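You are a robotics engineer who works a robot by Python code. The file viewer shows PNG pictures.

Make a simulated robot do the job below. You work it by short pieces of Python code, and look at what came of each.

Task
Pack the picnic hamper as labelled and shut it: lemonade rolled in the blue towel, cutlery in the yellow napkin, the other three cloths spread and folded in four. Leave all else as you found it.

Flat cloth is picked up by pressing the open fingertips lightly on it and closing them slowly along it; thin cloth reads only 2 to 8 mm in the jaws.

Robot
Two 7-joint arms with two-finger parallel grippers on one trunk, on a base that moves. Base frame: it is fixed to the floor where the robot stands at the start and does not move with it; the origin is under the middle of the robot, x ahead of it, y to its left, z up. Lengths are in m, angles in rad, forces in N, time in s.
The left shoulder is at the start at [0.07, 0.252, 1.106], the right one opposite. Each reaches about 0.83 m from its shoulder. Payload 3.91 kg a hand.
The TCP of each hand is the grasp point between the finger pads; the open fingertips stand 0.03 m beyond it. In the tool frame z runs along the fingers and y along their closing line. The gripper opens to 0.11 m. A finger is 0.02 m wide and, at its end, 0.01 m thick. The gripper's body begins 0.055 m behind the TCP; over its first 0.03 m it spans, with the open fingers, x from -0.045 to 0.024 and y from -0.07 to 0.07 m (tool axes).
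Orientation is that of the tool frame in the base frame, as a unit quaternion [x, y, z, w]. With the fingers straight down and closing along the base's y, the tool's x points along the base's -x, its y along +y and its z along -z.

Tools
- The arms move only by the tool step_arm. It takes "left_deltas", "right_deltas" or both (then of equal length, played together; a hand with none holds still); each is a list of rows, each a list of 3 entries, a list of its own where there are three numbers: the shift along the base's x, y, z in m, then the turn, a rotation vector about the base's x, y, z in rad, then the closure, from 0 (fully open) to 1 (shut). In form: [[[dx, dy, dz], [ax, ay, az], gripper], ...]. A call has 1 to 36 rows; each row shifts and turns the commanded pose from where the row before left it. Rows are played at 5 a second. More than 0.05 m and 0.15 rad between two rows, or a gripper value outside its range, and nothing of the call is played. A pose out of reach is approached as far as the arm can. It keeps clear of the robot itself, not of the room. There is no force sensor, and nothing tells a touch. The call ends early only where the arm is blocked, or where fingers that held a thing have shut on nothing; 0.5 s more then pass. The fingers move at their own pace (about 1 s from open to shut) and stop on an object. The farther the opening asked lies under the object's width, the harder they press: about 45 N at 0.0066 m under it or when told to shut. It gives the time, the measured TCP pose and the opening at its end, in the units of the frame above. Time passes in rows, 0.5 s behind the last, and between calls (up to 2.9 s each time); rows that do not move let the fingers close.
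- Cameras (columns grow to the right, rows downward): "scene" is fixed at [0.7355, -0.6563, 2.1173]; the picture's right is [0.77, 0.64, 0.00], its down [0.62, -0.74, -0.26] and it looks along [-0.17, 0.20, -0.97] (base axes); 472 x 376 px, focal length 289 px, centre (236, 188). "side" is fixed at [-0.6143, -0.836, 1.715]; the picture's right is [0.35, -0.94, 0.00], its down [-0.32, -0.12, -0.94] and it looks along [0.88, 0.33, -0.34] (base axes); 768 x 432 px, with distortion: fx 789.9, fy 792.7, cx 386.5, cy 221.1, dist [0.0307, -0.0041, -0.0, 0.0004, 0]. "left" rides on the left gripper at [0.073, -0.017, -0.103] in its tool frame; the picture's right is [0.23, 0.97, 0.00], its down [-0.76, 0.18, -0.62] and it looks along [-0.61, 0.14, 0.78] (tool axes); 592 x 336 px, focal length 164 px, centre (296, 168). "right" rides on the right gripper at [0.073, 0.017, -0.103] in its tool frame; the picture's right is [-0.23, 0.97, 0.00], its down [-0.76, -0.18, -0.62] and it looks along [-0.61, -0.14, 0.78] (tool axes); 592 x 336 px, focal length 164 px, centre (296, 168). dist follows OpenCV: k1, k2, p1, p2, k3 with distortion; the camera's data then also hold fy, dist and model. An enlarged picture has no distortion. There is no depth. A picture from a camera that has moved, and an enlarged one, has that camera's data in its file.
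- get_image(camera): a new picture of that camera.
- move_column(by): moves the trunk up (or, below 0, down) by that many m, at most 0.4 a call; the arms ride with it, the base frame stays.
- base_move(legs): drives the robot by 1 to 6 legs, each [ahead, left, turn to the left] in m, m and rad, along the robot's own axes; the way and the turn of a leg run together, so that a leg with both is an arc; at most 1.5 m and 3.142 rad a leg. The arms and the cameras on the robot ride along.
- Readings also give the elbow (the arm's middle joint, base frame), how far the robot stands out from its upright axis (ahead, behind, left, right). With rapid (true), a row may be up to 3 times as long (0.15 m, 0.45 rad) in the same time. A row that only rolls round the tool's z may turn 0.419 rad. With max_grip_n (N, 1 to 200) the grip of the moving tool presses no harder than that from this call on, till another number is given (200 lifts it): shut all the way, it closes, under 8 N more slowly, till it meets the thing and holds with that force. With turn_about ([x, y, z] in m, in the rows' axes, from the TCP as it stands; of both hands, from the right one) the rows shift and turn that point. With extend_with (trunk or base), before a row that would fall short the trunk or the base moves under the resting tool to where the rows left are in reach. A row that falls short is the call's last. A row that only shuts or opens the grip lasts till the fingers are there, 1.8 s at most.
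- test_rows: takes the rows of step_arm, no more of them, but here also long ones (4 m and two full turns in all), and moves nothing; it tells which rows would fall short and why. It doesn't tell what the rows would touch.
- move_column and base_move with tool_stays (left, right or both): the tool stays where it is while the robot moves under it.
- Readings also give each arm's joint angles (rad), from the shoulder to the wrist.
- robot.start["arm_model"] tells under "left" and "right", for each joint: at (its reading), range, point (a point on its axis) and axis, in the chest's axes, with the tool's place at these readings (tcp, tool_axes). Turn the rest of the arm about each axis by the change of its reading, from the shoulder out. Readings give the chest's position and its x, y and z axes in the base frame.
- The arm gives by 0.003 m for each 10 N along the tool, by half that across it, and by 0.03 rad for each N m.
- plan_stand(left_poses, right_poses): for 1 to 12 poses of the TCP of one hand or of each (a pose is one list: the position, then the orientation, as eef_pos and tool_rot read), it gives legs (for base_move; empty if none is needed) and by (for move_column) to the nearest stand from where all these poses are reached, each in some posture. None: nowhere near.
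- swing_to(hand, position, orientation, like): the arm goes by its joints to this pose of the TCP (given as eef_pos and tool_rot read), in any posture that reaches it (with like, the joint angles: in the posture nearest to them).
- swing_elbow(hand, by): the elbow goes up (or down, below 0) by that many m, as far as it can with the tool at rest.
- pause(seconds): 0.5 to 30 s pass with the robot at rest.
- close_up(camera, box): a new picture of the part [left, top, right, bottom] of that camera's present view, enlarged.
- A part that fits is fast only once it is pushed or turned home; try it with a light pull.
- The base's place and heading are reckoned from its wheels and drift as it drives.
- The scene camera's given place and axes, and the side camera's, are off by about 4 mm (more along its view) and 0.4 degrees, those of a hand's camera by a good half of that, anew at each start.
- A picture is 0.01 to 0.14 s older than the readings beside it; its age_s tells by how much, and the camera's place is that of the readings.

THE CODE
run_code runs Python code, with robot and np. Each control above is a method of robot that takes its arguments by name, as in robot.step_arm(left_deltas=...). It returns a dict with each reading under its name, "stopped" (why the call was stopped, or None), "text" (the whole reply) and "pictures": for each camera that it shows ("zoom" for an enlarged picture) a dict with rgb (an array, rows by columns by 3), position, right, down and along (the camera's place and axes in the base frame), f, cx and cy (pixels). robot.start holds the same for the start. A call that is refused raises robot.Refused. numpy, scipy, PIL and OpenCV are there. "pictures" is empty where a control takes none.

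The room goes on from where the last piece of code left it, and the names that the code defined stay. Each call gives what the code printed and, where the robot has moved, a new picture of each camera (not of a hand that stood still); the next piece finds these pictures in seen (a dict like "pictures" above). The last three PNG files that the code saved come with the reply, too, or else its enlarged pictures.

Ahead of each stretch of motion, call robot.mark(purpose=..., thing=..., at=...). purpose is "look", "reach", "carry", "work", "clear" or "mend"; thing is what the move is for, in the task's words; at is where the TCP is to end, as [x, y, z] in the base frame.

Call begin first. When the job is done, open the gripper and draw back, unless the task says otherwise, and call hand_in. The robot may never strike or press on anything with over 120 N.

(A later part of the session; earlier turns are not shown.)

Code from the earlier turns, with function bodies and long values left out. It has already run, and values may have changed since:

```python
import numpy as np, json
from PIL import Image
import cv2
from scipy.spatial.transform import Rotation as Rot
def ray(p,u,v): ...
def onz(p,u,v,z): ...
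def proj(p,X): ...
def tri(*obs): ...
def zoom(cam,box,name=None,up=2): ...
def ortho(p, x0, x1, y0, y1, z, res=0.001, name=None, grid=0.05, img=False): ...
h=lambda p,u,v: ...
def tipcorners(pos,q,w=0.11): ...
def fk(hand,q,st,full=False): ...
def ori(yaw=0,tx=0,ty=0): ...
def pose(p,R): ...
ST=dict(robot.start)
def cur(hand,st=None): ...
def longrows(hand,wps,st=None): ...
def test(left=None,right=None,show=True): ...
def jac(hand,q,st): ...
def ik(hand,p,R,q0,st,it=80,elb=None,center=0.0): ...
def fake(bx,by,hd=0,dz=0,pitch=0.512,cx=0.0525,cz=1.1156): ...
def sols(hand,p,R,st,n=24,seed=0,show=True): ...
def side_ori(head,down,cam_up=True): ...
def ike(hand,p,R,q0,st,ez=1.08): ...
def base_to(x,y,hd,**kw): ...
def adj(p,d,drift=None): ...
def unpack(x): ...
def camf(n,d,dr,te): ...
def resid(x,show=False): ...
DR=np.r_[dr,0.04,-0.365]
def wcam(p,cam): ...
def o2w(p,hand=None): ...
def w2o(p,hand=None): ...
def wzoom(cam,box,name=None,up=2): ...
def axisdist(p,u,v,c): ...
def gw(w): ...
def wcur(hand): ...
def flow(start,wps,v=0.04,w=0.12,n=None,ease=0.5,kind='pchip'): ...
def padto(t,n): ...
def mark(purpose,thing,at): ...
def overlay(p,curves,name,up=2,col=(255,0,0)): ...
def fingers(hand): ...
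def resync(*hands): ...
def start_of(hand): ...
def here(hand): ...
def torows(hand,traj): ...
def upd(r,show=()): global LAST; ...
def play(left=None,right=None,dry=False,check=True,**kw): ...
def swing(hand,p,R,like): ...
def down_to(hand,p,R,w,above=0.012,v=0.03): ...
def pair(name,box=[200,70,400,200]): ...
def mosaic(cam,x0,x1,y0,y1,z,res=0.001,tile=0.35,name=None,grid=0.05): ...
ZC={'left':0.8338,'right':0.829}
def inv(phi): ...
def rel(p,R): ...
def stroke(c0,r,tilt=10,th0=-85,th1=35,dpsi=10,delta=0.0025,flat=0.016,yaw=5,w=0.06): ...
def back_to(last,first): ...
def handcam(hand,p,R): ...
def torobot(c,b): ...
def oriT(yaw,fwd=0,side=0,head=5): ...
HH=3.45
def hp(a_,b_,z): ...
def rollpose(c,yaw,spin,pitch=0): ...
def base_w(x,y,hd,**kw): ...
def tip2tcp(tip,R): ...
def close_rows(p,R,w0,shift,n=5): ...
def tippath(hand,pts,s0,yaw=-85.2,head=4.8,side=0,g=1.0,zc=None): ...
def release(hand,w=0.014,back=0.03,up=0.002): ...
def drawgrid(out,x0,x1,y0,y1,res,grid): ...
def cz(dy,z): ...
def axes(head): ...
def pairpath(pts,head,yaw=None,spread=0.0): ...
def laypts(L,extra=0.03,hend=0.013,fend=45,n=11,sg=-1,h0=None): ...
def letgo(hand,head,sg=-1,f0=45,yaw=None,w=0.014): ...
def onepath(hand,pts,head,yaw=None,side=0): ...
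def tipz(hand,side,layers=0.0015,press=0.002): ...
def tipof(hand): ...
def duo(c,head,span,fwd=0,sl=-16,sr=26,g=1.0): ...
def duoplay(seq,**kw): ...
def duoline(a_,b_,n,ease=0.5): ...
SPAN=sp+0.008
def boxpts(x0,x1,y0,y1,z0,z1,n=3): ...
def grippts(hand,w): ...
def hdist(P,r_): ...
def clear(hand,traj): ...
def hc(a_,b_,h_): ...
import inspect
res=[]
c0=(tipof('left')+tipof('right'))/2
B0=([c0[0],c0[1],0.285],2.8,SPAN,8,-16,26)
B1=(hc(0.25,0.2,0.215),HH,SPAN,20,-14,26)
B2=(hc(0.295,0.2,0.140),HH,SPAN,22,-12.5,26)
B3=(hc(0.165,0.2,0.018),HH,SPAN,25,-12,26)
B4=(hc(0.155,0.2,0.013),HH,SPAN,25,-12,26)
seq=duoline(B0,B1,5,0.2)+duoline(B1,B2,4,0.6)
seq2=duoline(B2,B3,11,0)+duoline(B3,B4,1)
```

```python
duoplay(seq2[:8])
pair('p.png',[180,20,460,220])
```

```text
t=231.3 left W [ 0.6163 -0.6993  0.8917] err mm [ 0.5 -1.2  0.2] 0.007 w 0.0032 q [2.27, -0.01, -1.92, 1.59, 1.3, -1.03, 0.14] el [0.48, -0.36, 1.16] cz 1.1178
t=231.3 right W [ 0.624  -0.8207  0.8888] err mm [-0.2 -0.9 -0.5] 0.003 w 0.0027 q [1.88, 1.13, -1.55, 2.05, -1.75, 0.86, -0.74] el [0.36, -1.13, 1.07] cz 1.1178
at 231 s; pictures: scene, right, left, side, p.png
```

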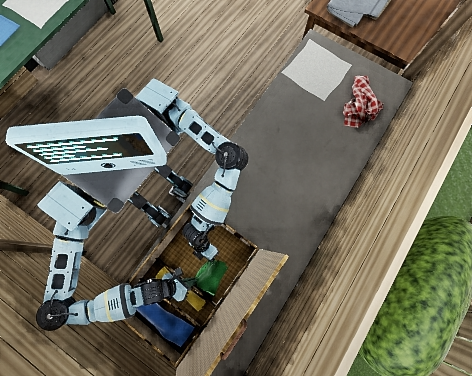

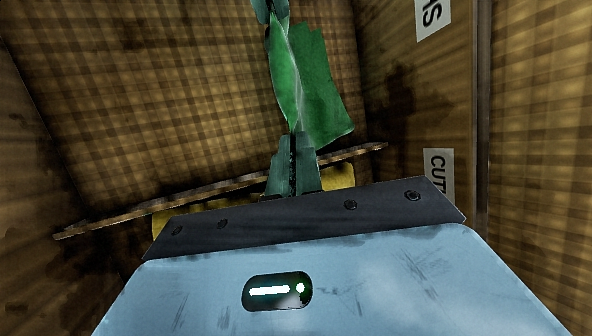

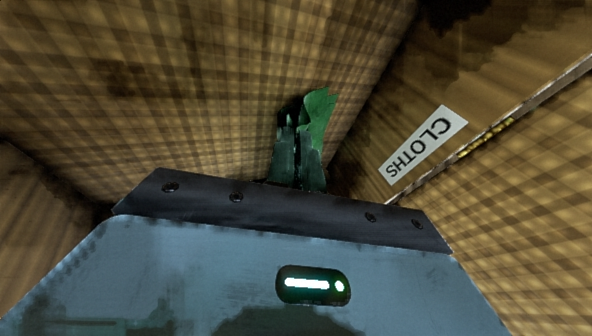

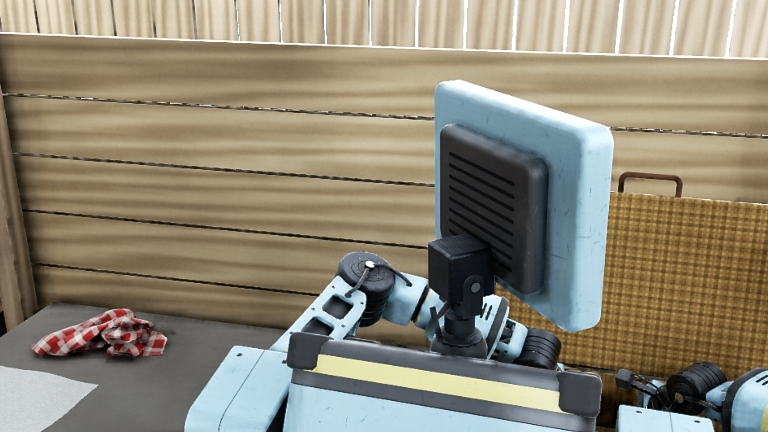

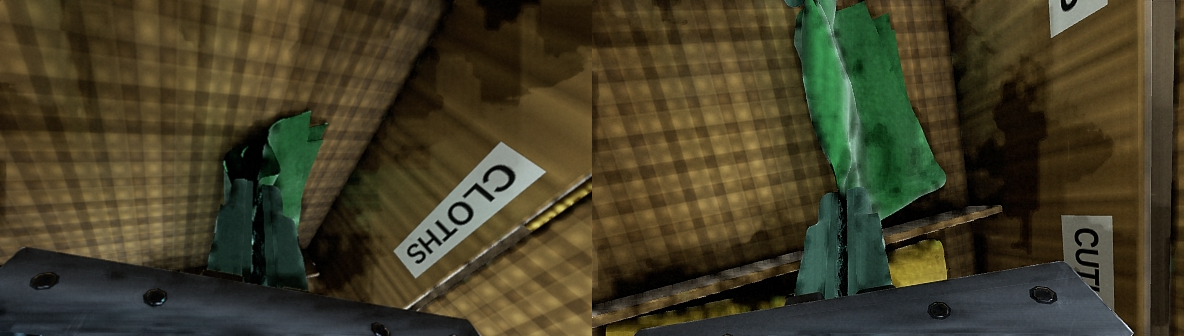

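```python
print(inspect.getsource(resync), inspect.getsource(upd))
r=upd(robot.swing_elbow(hand='right',by=0.06),()); print(r['stopped'],ST['right_elbow'],np.round(ST['right_joint angles'],2),wcur('right')[0])
resync('right')
duoplay(seq2[8:])
pair('p.png',[180,20,460,220])
```

```text
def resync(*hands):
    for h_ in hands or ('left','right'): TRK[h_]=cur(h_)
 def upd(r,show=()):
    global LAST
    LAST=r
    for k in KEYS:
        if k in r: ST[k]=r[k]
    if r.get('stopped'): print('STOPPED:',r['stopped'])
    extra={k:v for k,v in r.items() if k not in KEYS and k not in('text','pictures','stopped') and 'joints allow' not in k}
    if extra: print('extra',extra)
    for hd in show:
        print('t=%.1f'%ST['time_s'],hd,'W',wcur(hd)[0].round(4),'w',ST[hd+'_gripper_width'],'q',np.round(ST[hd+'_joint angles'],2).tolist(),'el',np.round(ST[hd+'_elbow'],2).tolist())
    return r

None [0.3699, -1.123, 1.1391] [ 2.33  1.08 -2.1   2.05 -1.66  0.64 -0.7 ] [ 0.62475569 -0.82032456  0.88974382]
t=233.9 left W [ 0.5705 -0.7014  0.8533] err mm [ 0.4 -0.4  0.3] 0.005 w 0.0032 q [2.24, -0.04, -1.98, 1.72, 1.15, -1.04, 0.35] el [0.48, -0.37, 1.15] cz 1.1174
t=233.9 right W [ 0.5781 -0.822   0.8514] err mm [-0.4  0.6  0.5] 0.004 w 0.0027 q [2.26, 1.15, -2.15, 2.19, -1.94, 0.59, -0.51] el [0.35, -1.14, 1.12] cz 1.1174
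at 234 s; pictures: scene, right, left, side, p.png
```

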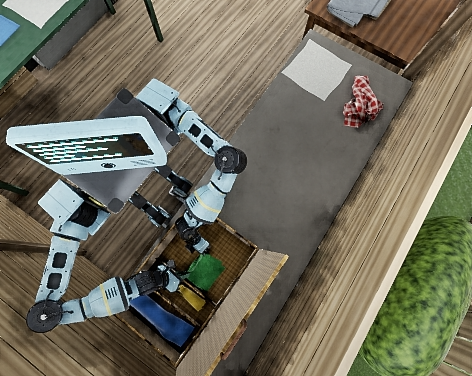

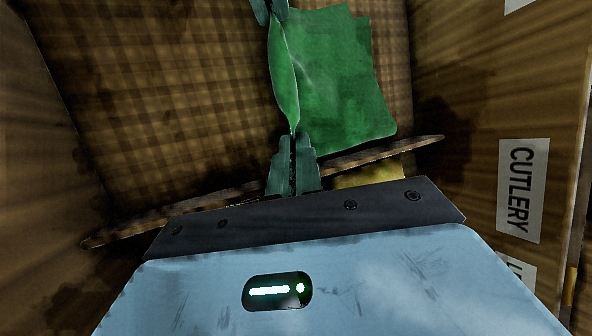

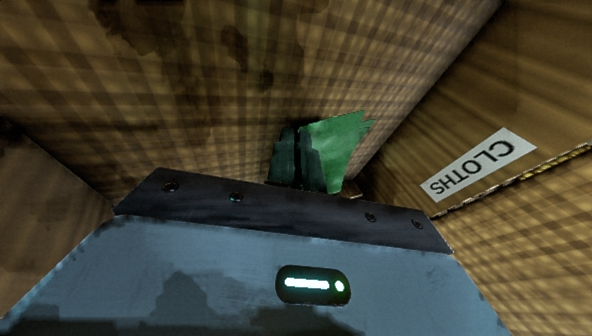

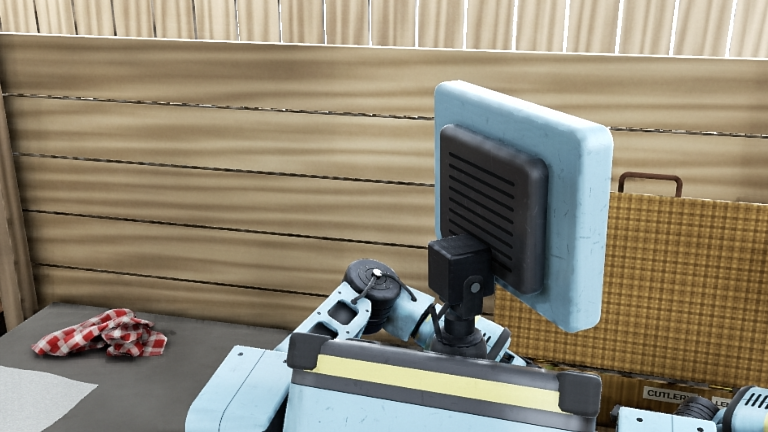

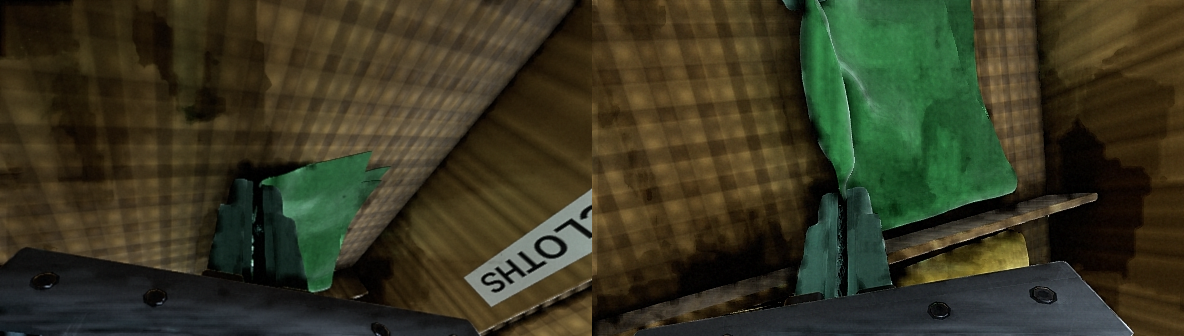

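```python
def duo_letgo(a_,b_,h_,span,fw,sl,sr,w=0.014,sg=-1):
    out=[]
    for d,dz in [(0,0.0005),(0,0.002),(0.005,0.005),(0.013,0.011),(0.02,0.024),(0.022,0.045)]:
        out.append(duo(hc(a_+sg*d,b_,h_+dz),HH,span,fw,sl,sr,gw(w)))
    return out
seq=duo_letgo(0.155,0.2,0.013,SPAN,25,-12,26)
U0=(hc(0.133,0.2,0.058),HH,SPAN,25,-12,26,gw(0.014)); U1=(hc(0.14,0.185,0.13),HH,SPAN+0.02,18,-11,21,gw(0.02)); U2=(hc(0.14,0.13,0.21),HH,0.17,8,-6,10,gw(0.03))
seq+=duoline(U0,U1,3,0)+duoline(U1,U2,4,0.3)
print([ (clear('left',[a[0]])[0],clear('right',[a[1]])[0]) for a in seq])
duoplay(seq,dry=True)
```

```text
[((0.013, 'left'), (0.012, 'div1')), ((0.013, 'left'), (0.012, 'div1')), ((0.015, 'left'), (0.012, 'div1')), ((0.016, 'left'), (0.012, 'div1')), ((0.016, 'front'), (0.016, 'front')), ((0.024, 'front'), (0.024, 'front')), ((0.039, 'front'), (0.039, 'front')), ((0.058, 'front'), (0.053, 'front')), ((0.083, 'front'), (0.074, 'front')), ((0.099, 'left'), (0.094, 'front')), ((0.099, 'left'), (0.119, 'front')), ((0.108, 'left'), (0.14, 'front')), ((0.122, 'left'), (0.154, 'front'))]
13 rows: every row is in reach
at 234 s; pictures: scene, side
```

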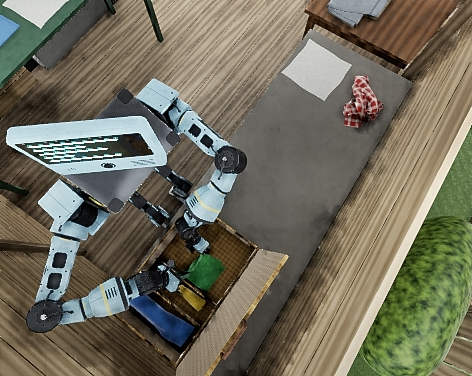

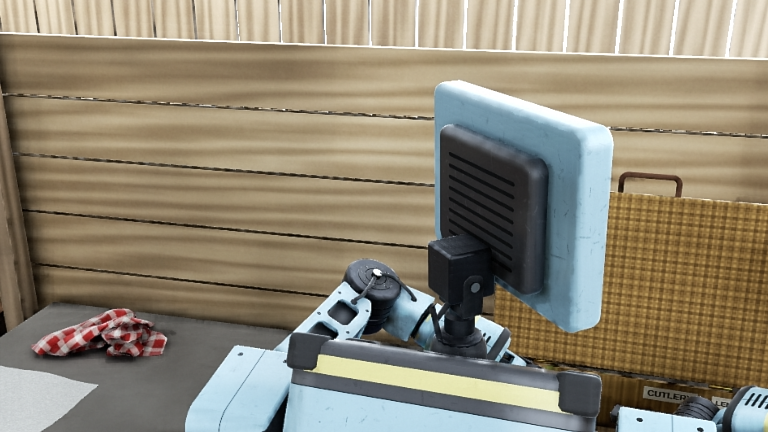

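```python
mark('clear','green cloth',seq[-1][0][0])
duoplay(seq)
m1=mosaic('left',0.40,0.80,-0.92,-0.52,0.815,res=0.0007,name='m1.png')
m2=mosaic('right',0.40,0.80,-0.92,-0.52,0.815,res=0.0007,name='m2.png')
Image.fromarray(np.hstack([np.array(Image.open('m1.png')),np.array(Image.open('m2.png'))])).save('m2.png')
```

```text
t=242.1 left W [ 0.5569 -0.601   1.0523] err mm [-0.4 -0.1  0.2] 0.003 w 0.0302 q [2.5, 0.28, -1.65, 1.76, 1.84, -1.42, -0.09] el [0.45, -0.27, 1.24] cz 1.1171
t=242.1 right W [ 0.5676 -0.7788  1.0505] err mm [-0.5  0.1 -0.1] 0.001 w 0.031 q [2.65, 0.86, -1.87, 2.05, -1.23, 1.32, -0.46] el [0.39, -1.07, 1.23] cz 1.1171
at 242 s; pictures: scene, right, left, side, m1.png, m2.png
```

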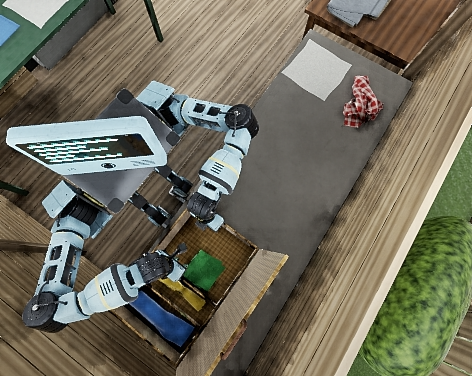

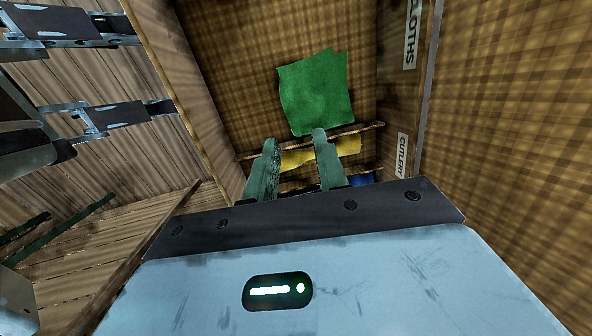

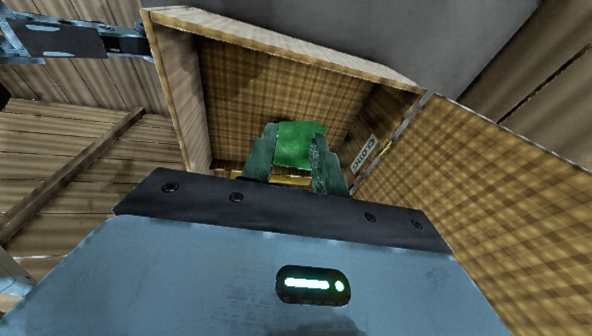

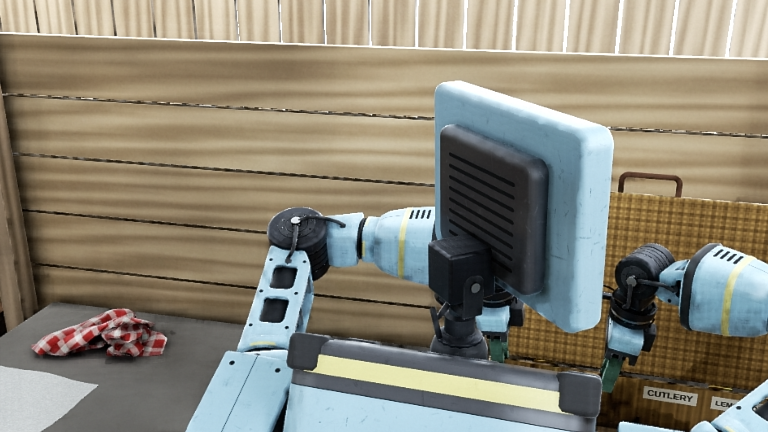

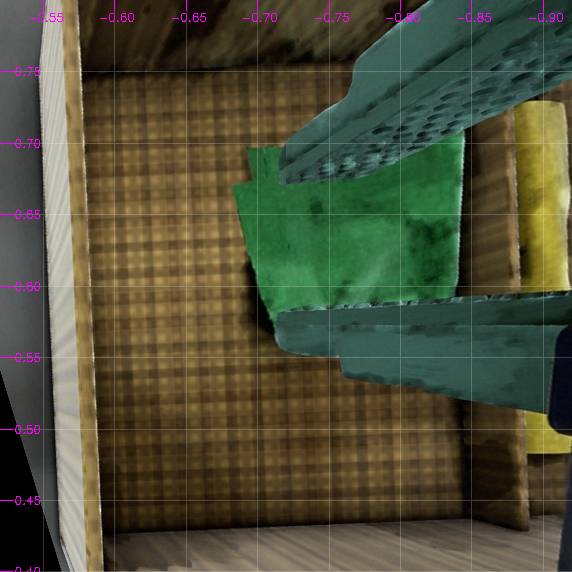

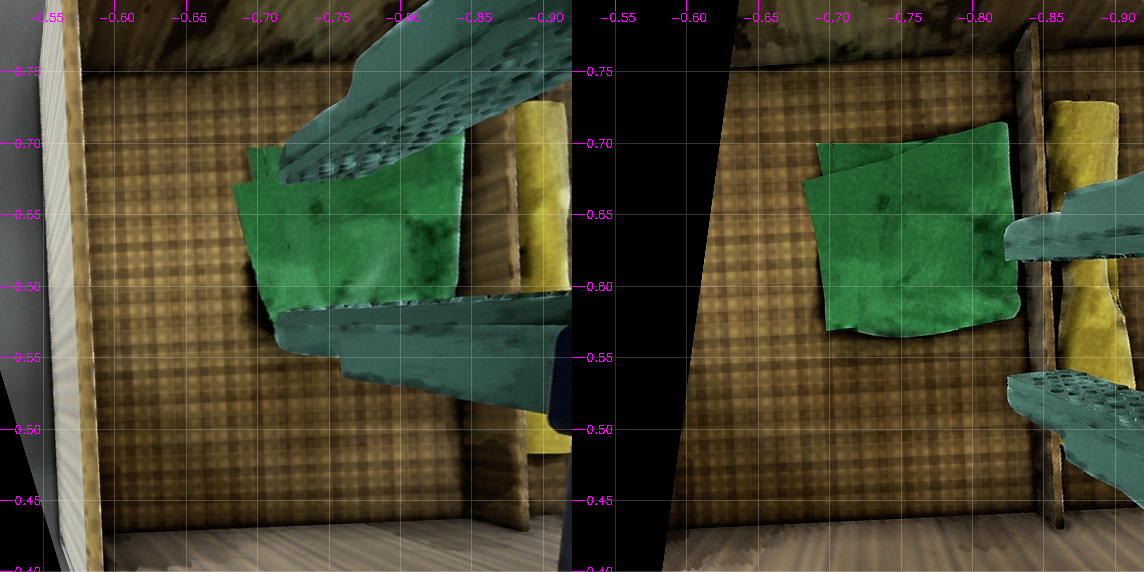

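```python
z1=wzoom('right',[260,35,375,150]); z2=wzoom('left',[255,105,345,185]); z3=wzoom('scene',[175,235,240,300])
ims=[cv2.resize(z['rgb'],None,fx=480/z['rgb'].shape[0],fy=480/z['rgb'].shape[0],interpolation=cv2.INTER_CUBIC) for z in (z1,z2,z3)]
Image.fromarray(np.hstack(ims)).save('g.png')
m=mosaic('scene',0.20,0.92,0.10,0.68,0.803,res=0.0008,tile=0.2,name='m1.png')
z4=wzoom('side',[10,280,200,380],'sd.png',up=2)
```

```text
at 242 s; pictures: m1.png, sd.png
```

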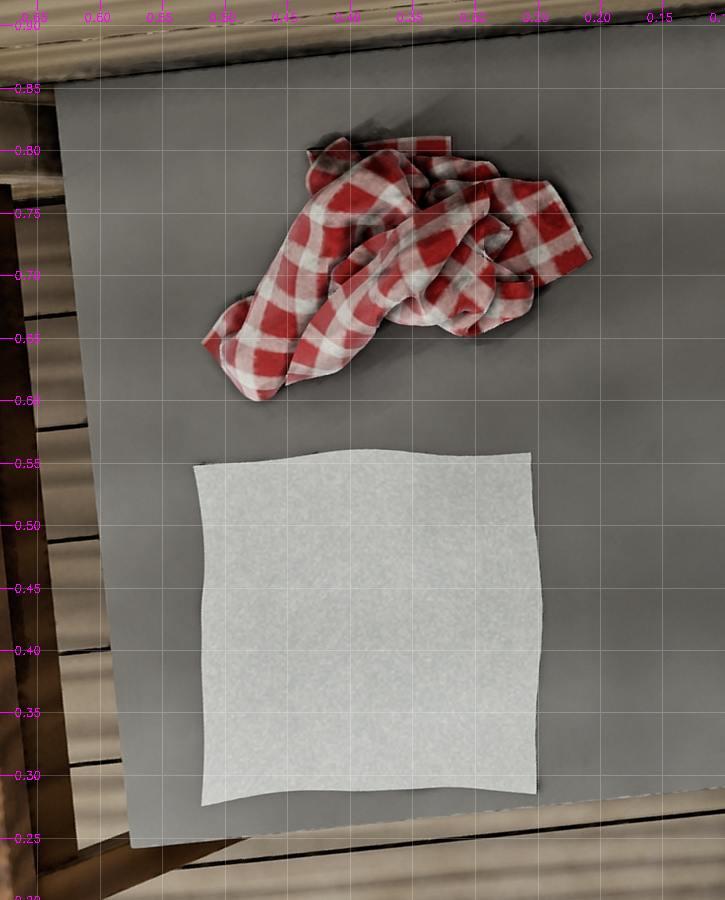

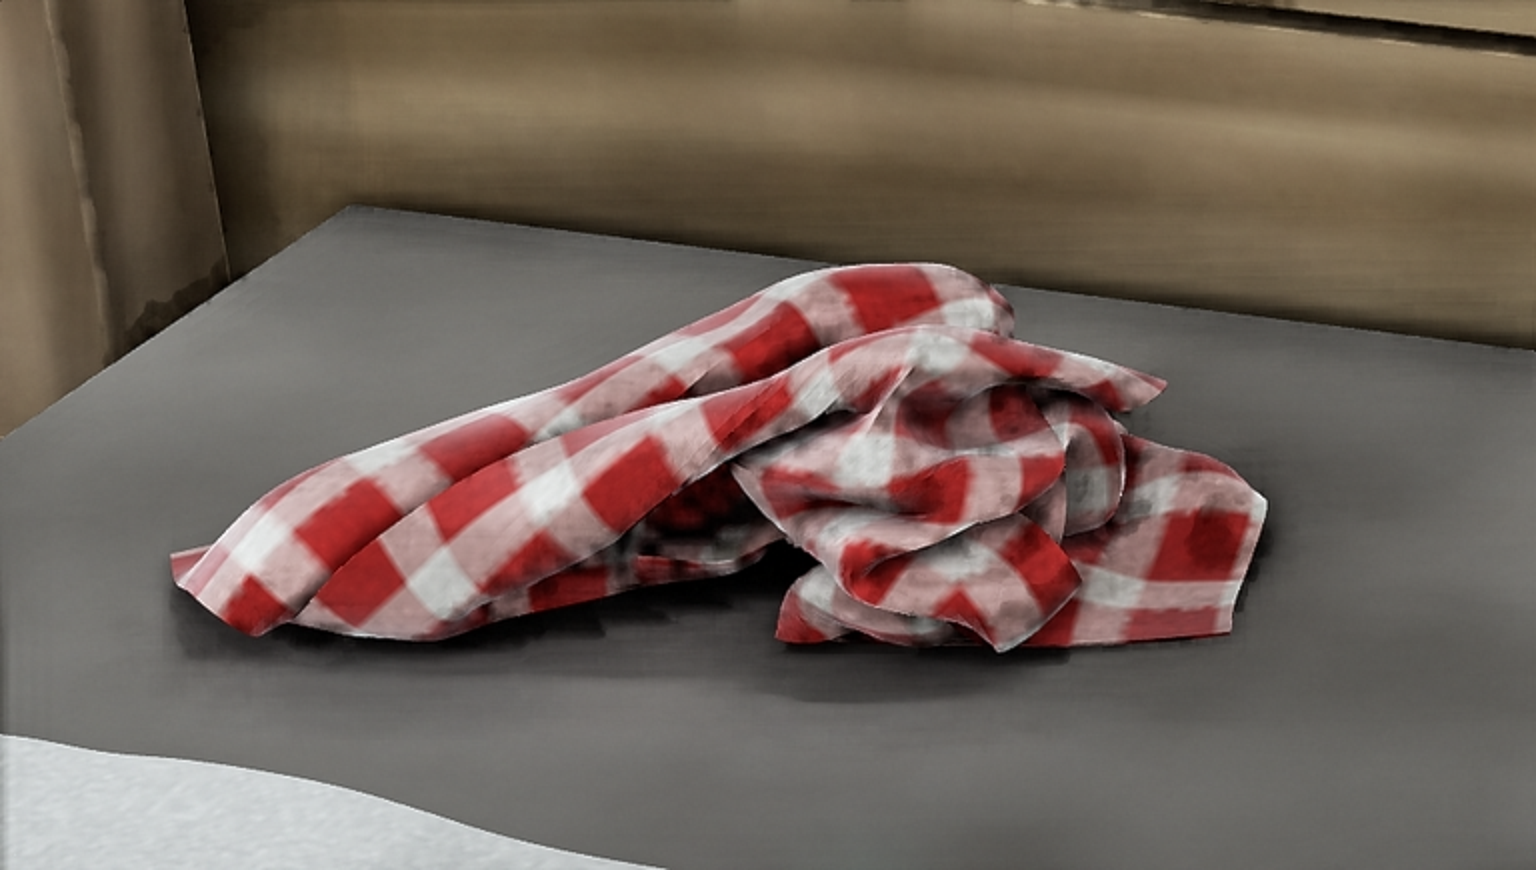

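View g.png

```text
The path g.png is not an absolute path, it should start with `/`. Maybe you meant /g.png?
```

```python
import os; print(os.getcwd())
Image.fromarray(np.hstack(ims)).save('g.png')
```

```text
/workdir/runs/start0
at 242 s; pictures: none, as the robot has not moved
```

View /workdir/runs/start0/g.png

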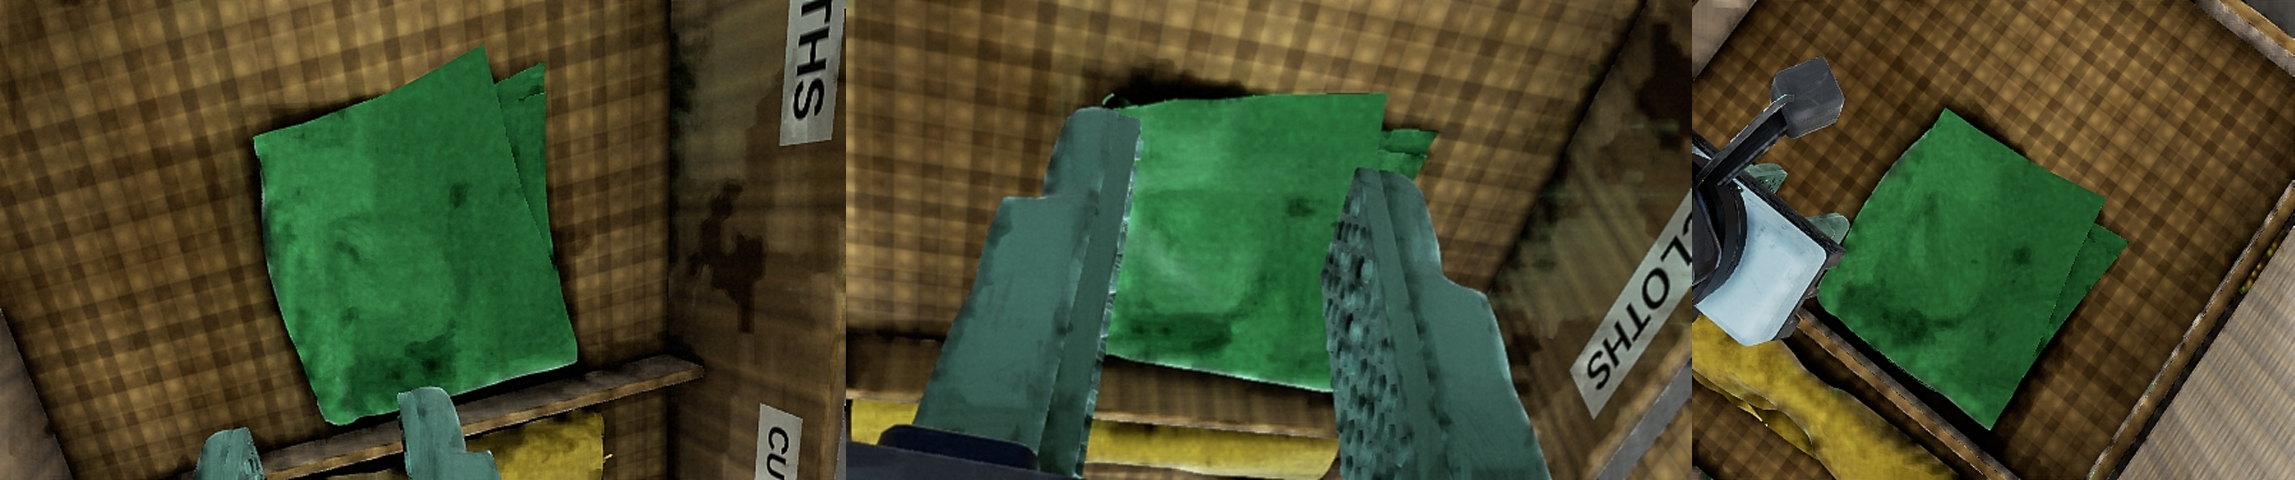

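```python
def rel(b,hand,p,R):
    "a world pose as it would stand to the robot with its base at b, in today's odometry frame"
    b0=np.array(ST['robot x, y, heading']); Z=Rot.from_euler('z',b0[2]-b[2])
    return Z.apply(np.array(p)-[b[0],b[1],0])+[b0[0],b0[1],0], Z*R
def trel(b,seq,show=False):
    r=test(left=[rel(b,'left',a[0][0],a[0][1]) for a in seq],right=[rel(b,'right',a[1][0],a[1][1]) for a in seq],show=False)
    return r['text'][:420]
def jrel(b,seq):
    out={}
    for k,h_ in enumerate(('left','right')):
        q=np.array(ST[h_+'_joint angles']); o=[]
        for a in seq:
            q,e,pts=ike(h_,a[k][0],a[k][1],q,fake(*b),1.15); o.append((np.round(q,2).tolist(),round(e,4)))
        out[h_]=o
    return out
def fold1seq(hd,sg,c=(0.42,0.387),span=0.232,dx=0.03):
    e1,e2=axes(hd); c=np.array([c[0],c[1],0.]); c2=c+[dx,0,0]
    Z=np.array([0,0,1.])
    return [duo(c+Z*0.16,hd/2,span,0,0,0),duo(c+Z*0.08,hd,span,0,0,0),duo(c,hd,span,0,0,0),duo(c2-e1*sg*0.03+Z*0.14,hd,span,0,0,0),duo(c2+e1*sg*0.125+Z*0.013,hd,span,-sg*40,0,0)]
for b in [(-0.03,0.36,0.05),(-0.02,0.30,0.05)]:
  for hd in (90,-90):
    for sg in (1,-1):
        print(b,hd,sg,trel(b,fold1seq(hd,sg)))
```

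```text
(-0.03, 0.36, 0.05) 90 1 right hand would fall short: row 5 (row 5: the arm would meet the robot's body; short by 0.143 m and 0.454 rad; no clear posture reaches the last pose from here; it does with the base 0.0 m ahead and 0.3 to the left; with extend_with the robot looks for a place from which the rows are in reach)
(-0.03, 0.36, 0.05) 90 -1 left hand would fall short: row 5 (row 5: the arm would meet the robot's body; short by 0.066 m and 0.209 rad; no clear posture reaches the last pose from here; it does with the base 0.0 m ahead and -0.1 to the left; it does with the tool turned by [-0.524, 0.0, 0.0] rad about the base axes; with extend_with the robot looks for a place from which the rows are in reach)
(-0.03, 0.36, 0.05) -90 1 left hand would fall short: row 5 (row 5: the arm would meet the robot's body; short by 0.135 m and 0.436 rad; no clear posture reaches the last pose from here; it does with the base 0.141 m ahead and -0.141 to the left; with extend_with the robot looks for a place from which the rows are in reach)
(-0.03, 0.36, 0.05) -90 -1 right hand would fall short: row 5 (row 5: the arm would meet the robot's body; short by 0.077 m and 0.244 rad; no clear posture reaches the last pose from here; it does with the base 0.141 m ahead and 0.141 to the left; with extend_with the robot looks for a place from which the rows are in reach)
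(-0.02, 0.3, 0.05) 90 1 right hand would fall short: row 5 (row 5: the arm would meet the robot's body; short by 0.183 m and 0.576 rad; no clear posture reaches the last pose from here; it does with the base 0.0 m ahead and 0.3 to the left and the trunk moved by -0.15; with extend_with the robot looks for a place from which the rows are in reach)
(-0.02, 0.3, 0.05) 90 -1 left hand would fall short: row 5 (row 5: the arm would meet the robot's body; short by 0.022 m and 0.07 rad; no clear posture reaches the last pose from here; it does with the base -0.071 m ahead and -0.071 to the left; it does with the tool turned by [-0.262, 0.0, 0.0] rad about the base axes; with extend_with the robot looks for a place from which the rows are in reach)
right hand would fall short: row 4 (row 4: t
(-0.02, 0.3, 0.05) -90 1 left hand would fall short: row 5 (row 5: the arm would meet the robot's body; short by 0.085 m and 0.279 rad; no clear posture reaches the last pose from here; it does with the base 0.071 m ahead and -0.071 to the left; it does with the tool turned by [-0.367, -0.279, -0.244] rad about the base axes; with extend_with the robot looks for a place from which the rows are in reach)
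(-0.02, 0.3, 0.05) -90 -1 right hand would fall short: row 5 (row 5: the arm would meet the robot's body; short by 0.121 m and 0.384 rad; no clear posture reaches the last pose from here; it does with the base 0.0 m ahead and 0.2 to the left; with extend_with the robot looks for a place from which the rows are in reach)
at 242 s; pictures: scene, side
```

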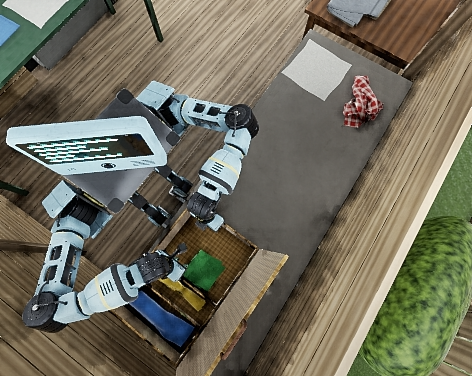

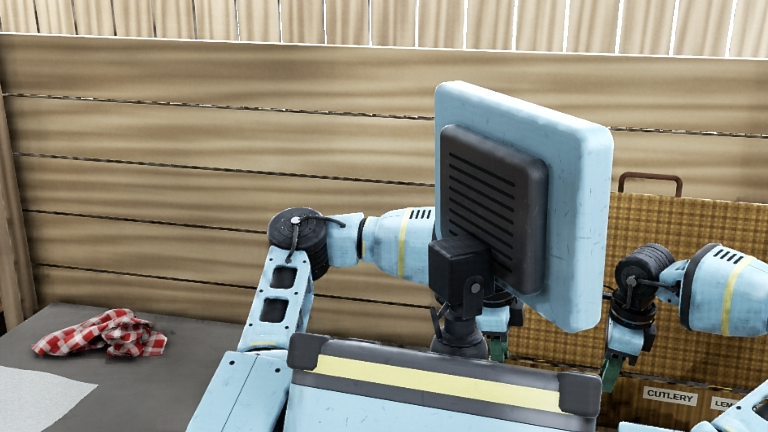

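```python
Zv=np.array([0,0,1.])
def plan2(h1,cc,fend=38,c=(0.42,0.387),span=0.232):
    c=np.array([c[0],c[1],0.]); cc=np.array([cc[0],cc[1],0.]); e1,e2=axes(h1); h2=h1-90*np.sign(h1)
    s=[duo(c+Zv*0.08,0,span,0,0,0),duo(c,0,span,0,0,0),duo(c+Zv*0.15,0,span,0,0,0),duo(cc+e1*0.09+Zv*0.135,h1,span,0,0,0),duo(cc-e1*0.065+Zv*0.013,h1,span,fend,0,0),duo(cc-e1*0.085+Zv*0.06,h1,span,fend-20,0,0),
       duo(cc+Zv*0.09,0,0.2,0,-6,10),duo(cc+Zv*0.05,h2,0.1,0,-16,26),duo(cc,h2,0.1,0,-16,26),duo(cc+Zv*0.16,h2,0.1,0,-16,26),duo(cc+Zv*0.28,3,0.1,5,-16,26)]
    return s
for b,h1,cc in [((-0.03,0.30,0.05),45,(0.46,0.28)),((-0.03,0.30,0.05),-45,(0.46,0.25)),((-0.03,0.25,0.05),45,(0.47,0.2)),((-0.03,0.25,0.05),-45,(0.47,0.18)),((-0.02,0.25,0.05),-45,(0.48,0.15)),((0.0,0.25,0.05),-45,(0.48,0.17)),((0.0,0.25,0.05),45,(0.47,0.22))]:
    print(b,h1,cc,trel(b,plan2(h1,cc)))
```

```text
(-0.03, 0.3, 0.05) 45 (0.46, 0.28) every row is in reach
(-0.03, 0.3, 0.05) -45 (0.46, 0.25) left hand would fall short: row 4 (row 4: the arm would meet the robot's body; short by 0.014 m and 0.035 rad; another posture of the arm reaches the last pose; with extend_with the robot looks for a place from which the rows are in reach)
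(-0.03, 0.25, 0.05) 45 (0.47, 0.2) every row is in reach
(-0.03, 0.25, 0.05) -45 (0.47, 0.18) left hand would fall short: row 4 (row 4: the arm would meet the robot's body; short by 0.037 m and 0.087 rad; another posture of the arm reaches the last pose; with extend_with the robot looks for a place from which the rows are in reach)
(-0.02, 0.25, 0.05) -45 (0.48, 0.15) left hand would fall short: row 4 (row 4: the arm would meet the robot's body; short by 0.057 m and 0.122 rad; another posture of the arm reaches the last pose; with extend_with the robot looks for a place from which the rows are in reach)
(0.0, 0.25, 0.05) -45 (0.48, 0.17) left hand would fall short: row 4 (row 4: the arm would meet the robot's body; short by 0.026 m and 0.052 rad; another posture of the arm reaches the last pose; with extend_with the robot looks for a place from which the rows are in reach)
(0.0, 0.25, 0.05) 45 (0.47, 0.22) every row is in reach
at 242 s; pictures: scene, side
```

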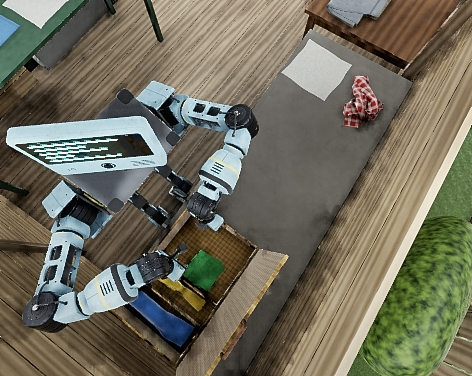

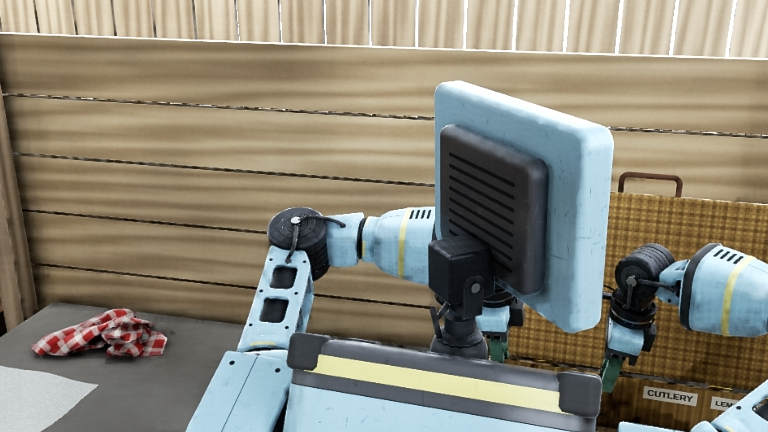

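```python
mark('reach','white cloth',[0.42,0.50,0.835])
r=base_w(-0.03,0.28,0.05); print(r['stopped'],ST['robot x, y, heading'],DR)
ms=[mosaic(c_,0.24,0.86,0.15,0.60,0.803,res=0.0008,tile=0.25,name=c_+'.png') for c_ in('left','right')]
Image.fromarray(np.hstack([np.array(Image.open(c_+'.png')) for c_ in('left','right')])).save('m2.png')
os.remove('left.png'); os.remove('right.png')
```

```text
base [-0.0168, 0.2523, 0.039] out [0.51, 0.3, 0.37, 0.56] chest [0.033, 0.2536, 1.117] t 250.2
None [-0.0168, 0.2523, 0.039] [-0.00041161 -0.01232045  0.00102409 -0.0168      0.2523    ]
at 250 s; pictures: scene, right, left, side, m2.png
```

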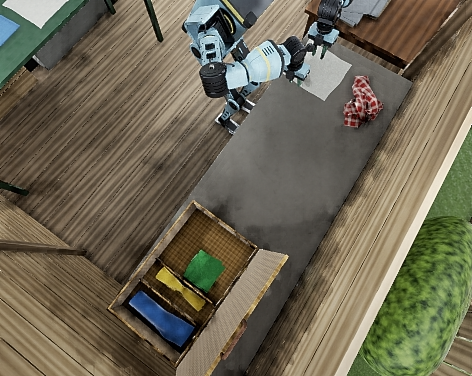

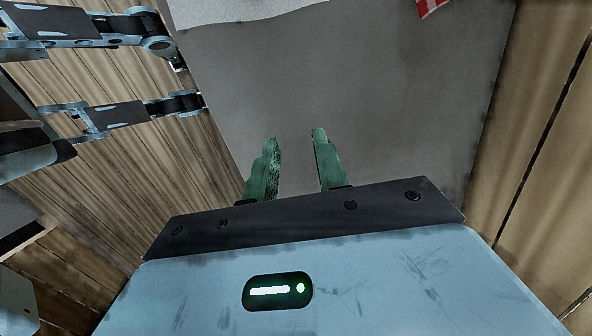

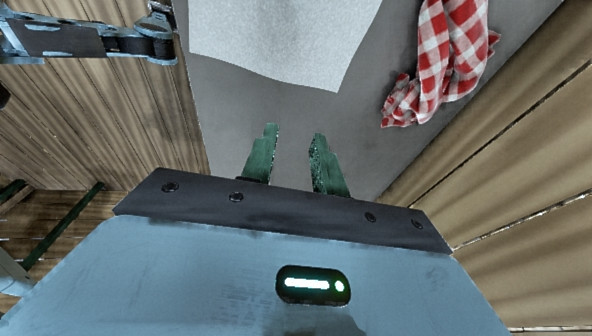

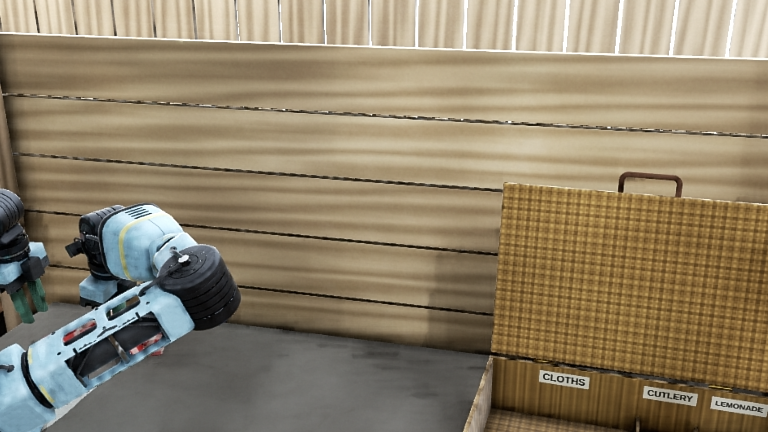

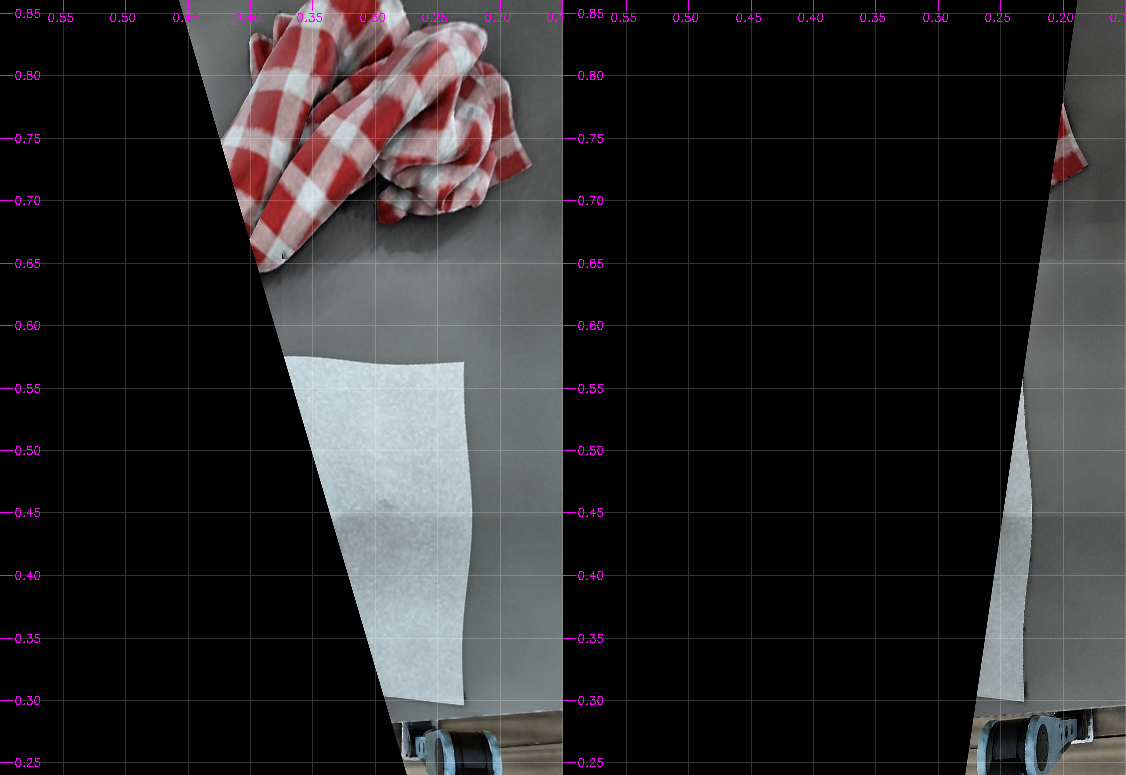

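```python
def fixframe(seenp,truep,dth=None):
    S=np.array(seenp,float)[:,:2]; T=np.array(truep,float)[:,:2]; cs,ct=S.mean(0),T.mean(0)
    if dth is None:
        A=S-cs; B=T-ct; dth=np.arctan2((A[:,0]*B[:,1]-A[:,1]*B[:,0]).sum(),(A*B).sum())
    o=w2o([cs[0],cs[1],0]); DR[2]+=dth; n_=o2w(o); DR[0]+=ct[0]-n_[0]; DR[1]+=ct[1]-n_[1]
    print('dth',round(dth,4),'DR',DR.round(4))
fixframe([(0.571,0.229),(0.297,0.230)],[(0.5586,0.2560),(0.285,0.251)],0.019)
ms=[mosaic(c_,0.24,0.86,0.15,0.60,0.803,res=0.0008,tile=0.25,name=c_+'.png') for c_ in('left','right')]
Image.fromarray(np.hstack([np.array(Image.open(c_+'.png')) for c_ in('left','right')])).save('m2.png')
os.remove('left.png'); os.remove('right.png')
print(here('left')[0],here('right')[0],o2w([ST['robot x, y, heading'][0],ST['robot x, y, heading'][1],0]))
```

```text
dth 0.019 DR [-0.0127  0.0031  0.02   -0.0168  0.2523]
[0.42820485 0.27260664 1.05284674] [0.43965762 0.09470797 1.05094382] [-0.02952927  0.25540515  0.        ]
at 250 s; pictures: m2.png
```

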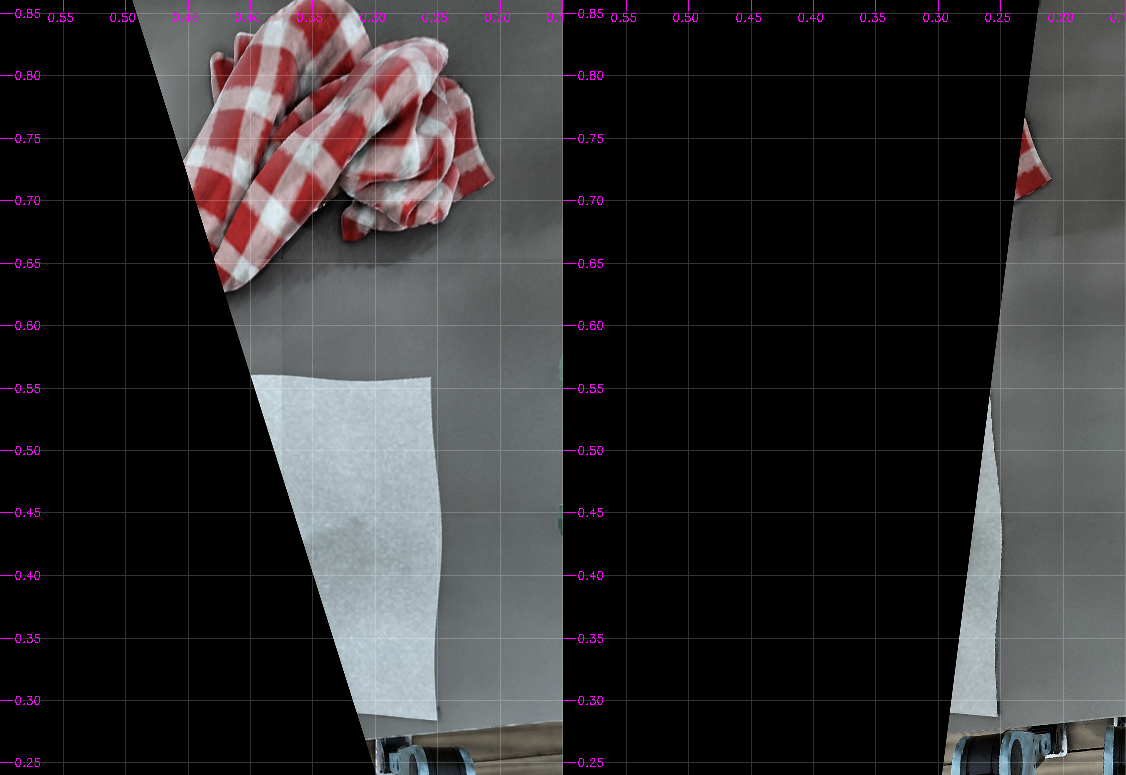

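```python
W0=0.04; hW=1.7
pL=np.array([0.415,0.498,ZC['left']-0.0005]); pR=np.array([0.422,0.268,ZC['right']-0.0005]); Q=oriT(hW-90,0,0,hW)
mark('reach','white cloth',pL)
tl=flow(here('left'),[(pL+[0,-0.03,0.14],Q,gw(W0)),(pL+[0,0,0.07],Q,gw(W0))],v=0.042)
tr=flow(here('right'),[(pR+[0,-0.025,0.14],Q,gw(W0)),(pR+[0,0,0.07],Q,gw(W0))],v=0.042,n=len(tl))
play(left=tl,right=tr)
def both(x0,x1,y0,y1,z=0.803,res=0.0006,tile=0.25,name='m2.png',cams=('left','right')):
    o=[]
    for c_ in cams:
        m=mosaic(c_,x0,x1,y0,y1,z,res=res,tile=tile); o.append(drawgrid(m.copy(),x0,x1,y0,y1,res,0.05))
    Image.fromarray(np.hstack(o)).save(name); return o
_=both(0.25,0.60,0.20,0.56)
```

```text
t=252.8 left W [0.4149 0.498  0.9025] err mm [-0.1 -0.  -0.8] 0.003 w 0.0401 q [2.3, 0.84, -1.88, 2.02, 1.64, -1.38, -0.44] el [0.27, 0.74, 1.15] cz 1.1168
t=252.8 right W [0.4225 0.2685 0.9013] err mm [ 0.5  0.5 -0.2] 0.005 w 0.04 q [2.4, 0.2, -1.99, 1.78, -1.32, 1.17, -0.09] el [0.38, -0.03, 1.2] cz 1.1168
at 253 s; pictures: scene, right, left, side, m2.png
```

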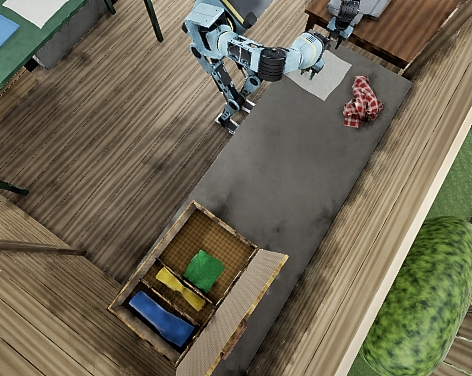

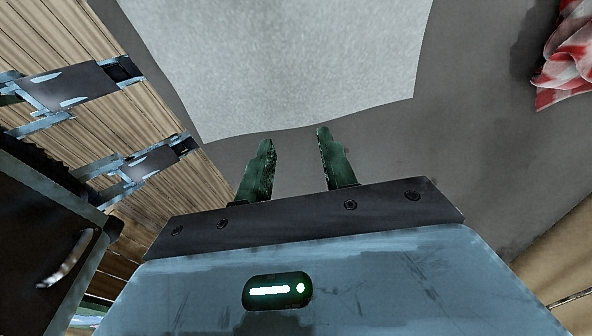

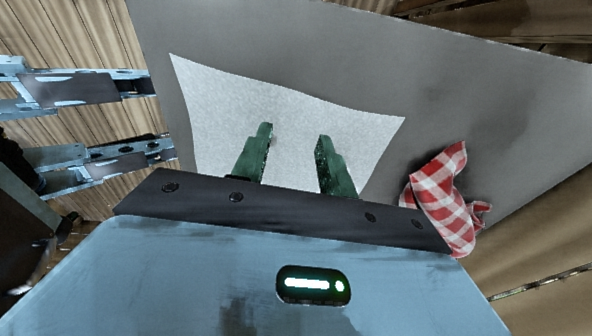

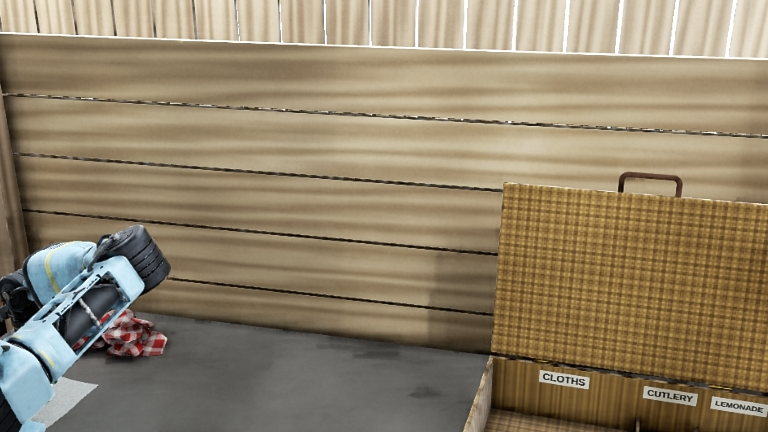

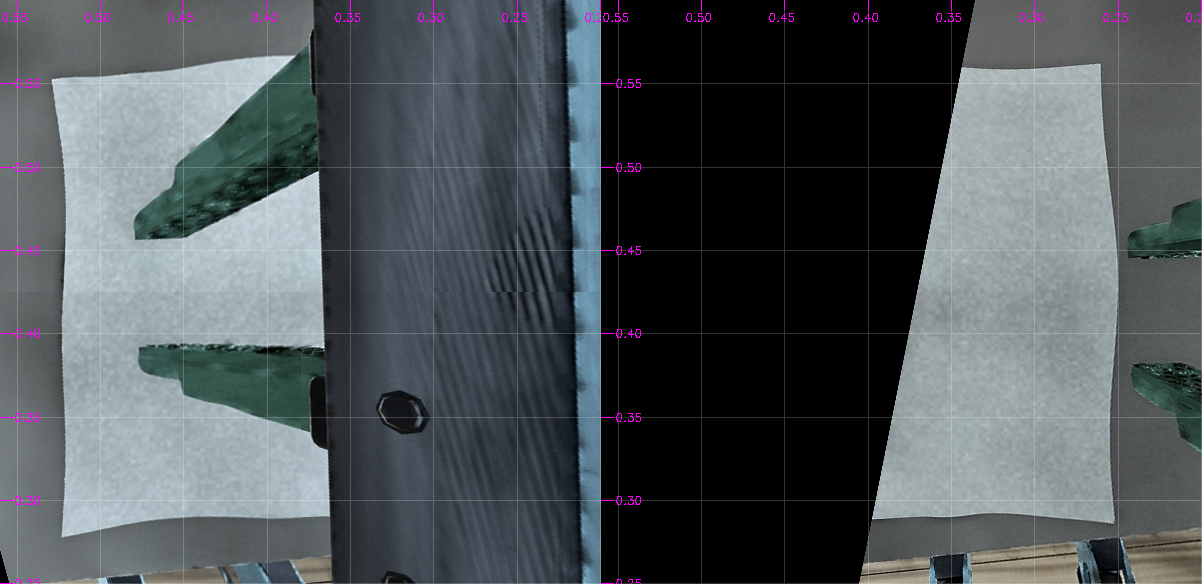

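```python
pL=np.array([0.4175,0.502,ZC['left']-0.0005]); pR=np.array([0.4245,0.271,ZC['right']-0.0005])
tl=down_to('left',pL,Q,W0); tr=down_to('right',pR,Q,W0)
play(left=tl,right=tr)
```

```text
t=254.3 left W [0.4179 0.5017 0.834 ] err mm [ 0.4 -0.3  0.7] 0.003 w 0.0401 q [2.15, 0.83, -1.92, 1.98, 1.5, -1.28, -0.44] el [0.28, 0.74, 1.12] cz 1.1169
t=254.3 right W [0.4249 0.2711 0.8322] err mm [0.4 0.1 0.7] 0.004 w 0.04 q [2.27, 0.16, -2.06, 1.73, -1.44, 1.09, -0.06] el [0.39, -0.01, 1.16] cz 1.1169
at 254 s; pictures: scene, right, left, side
```

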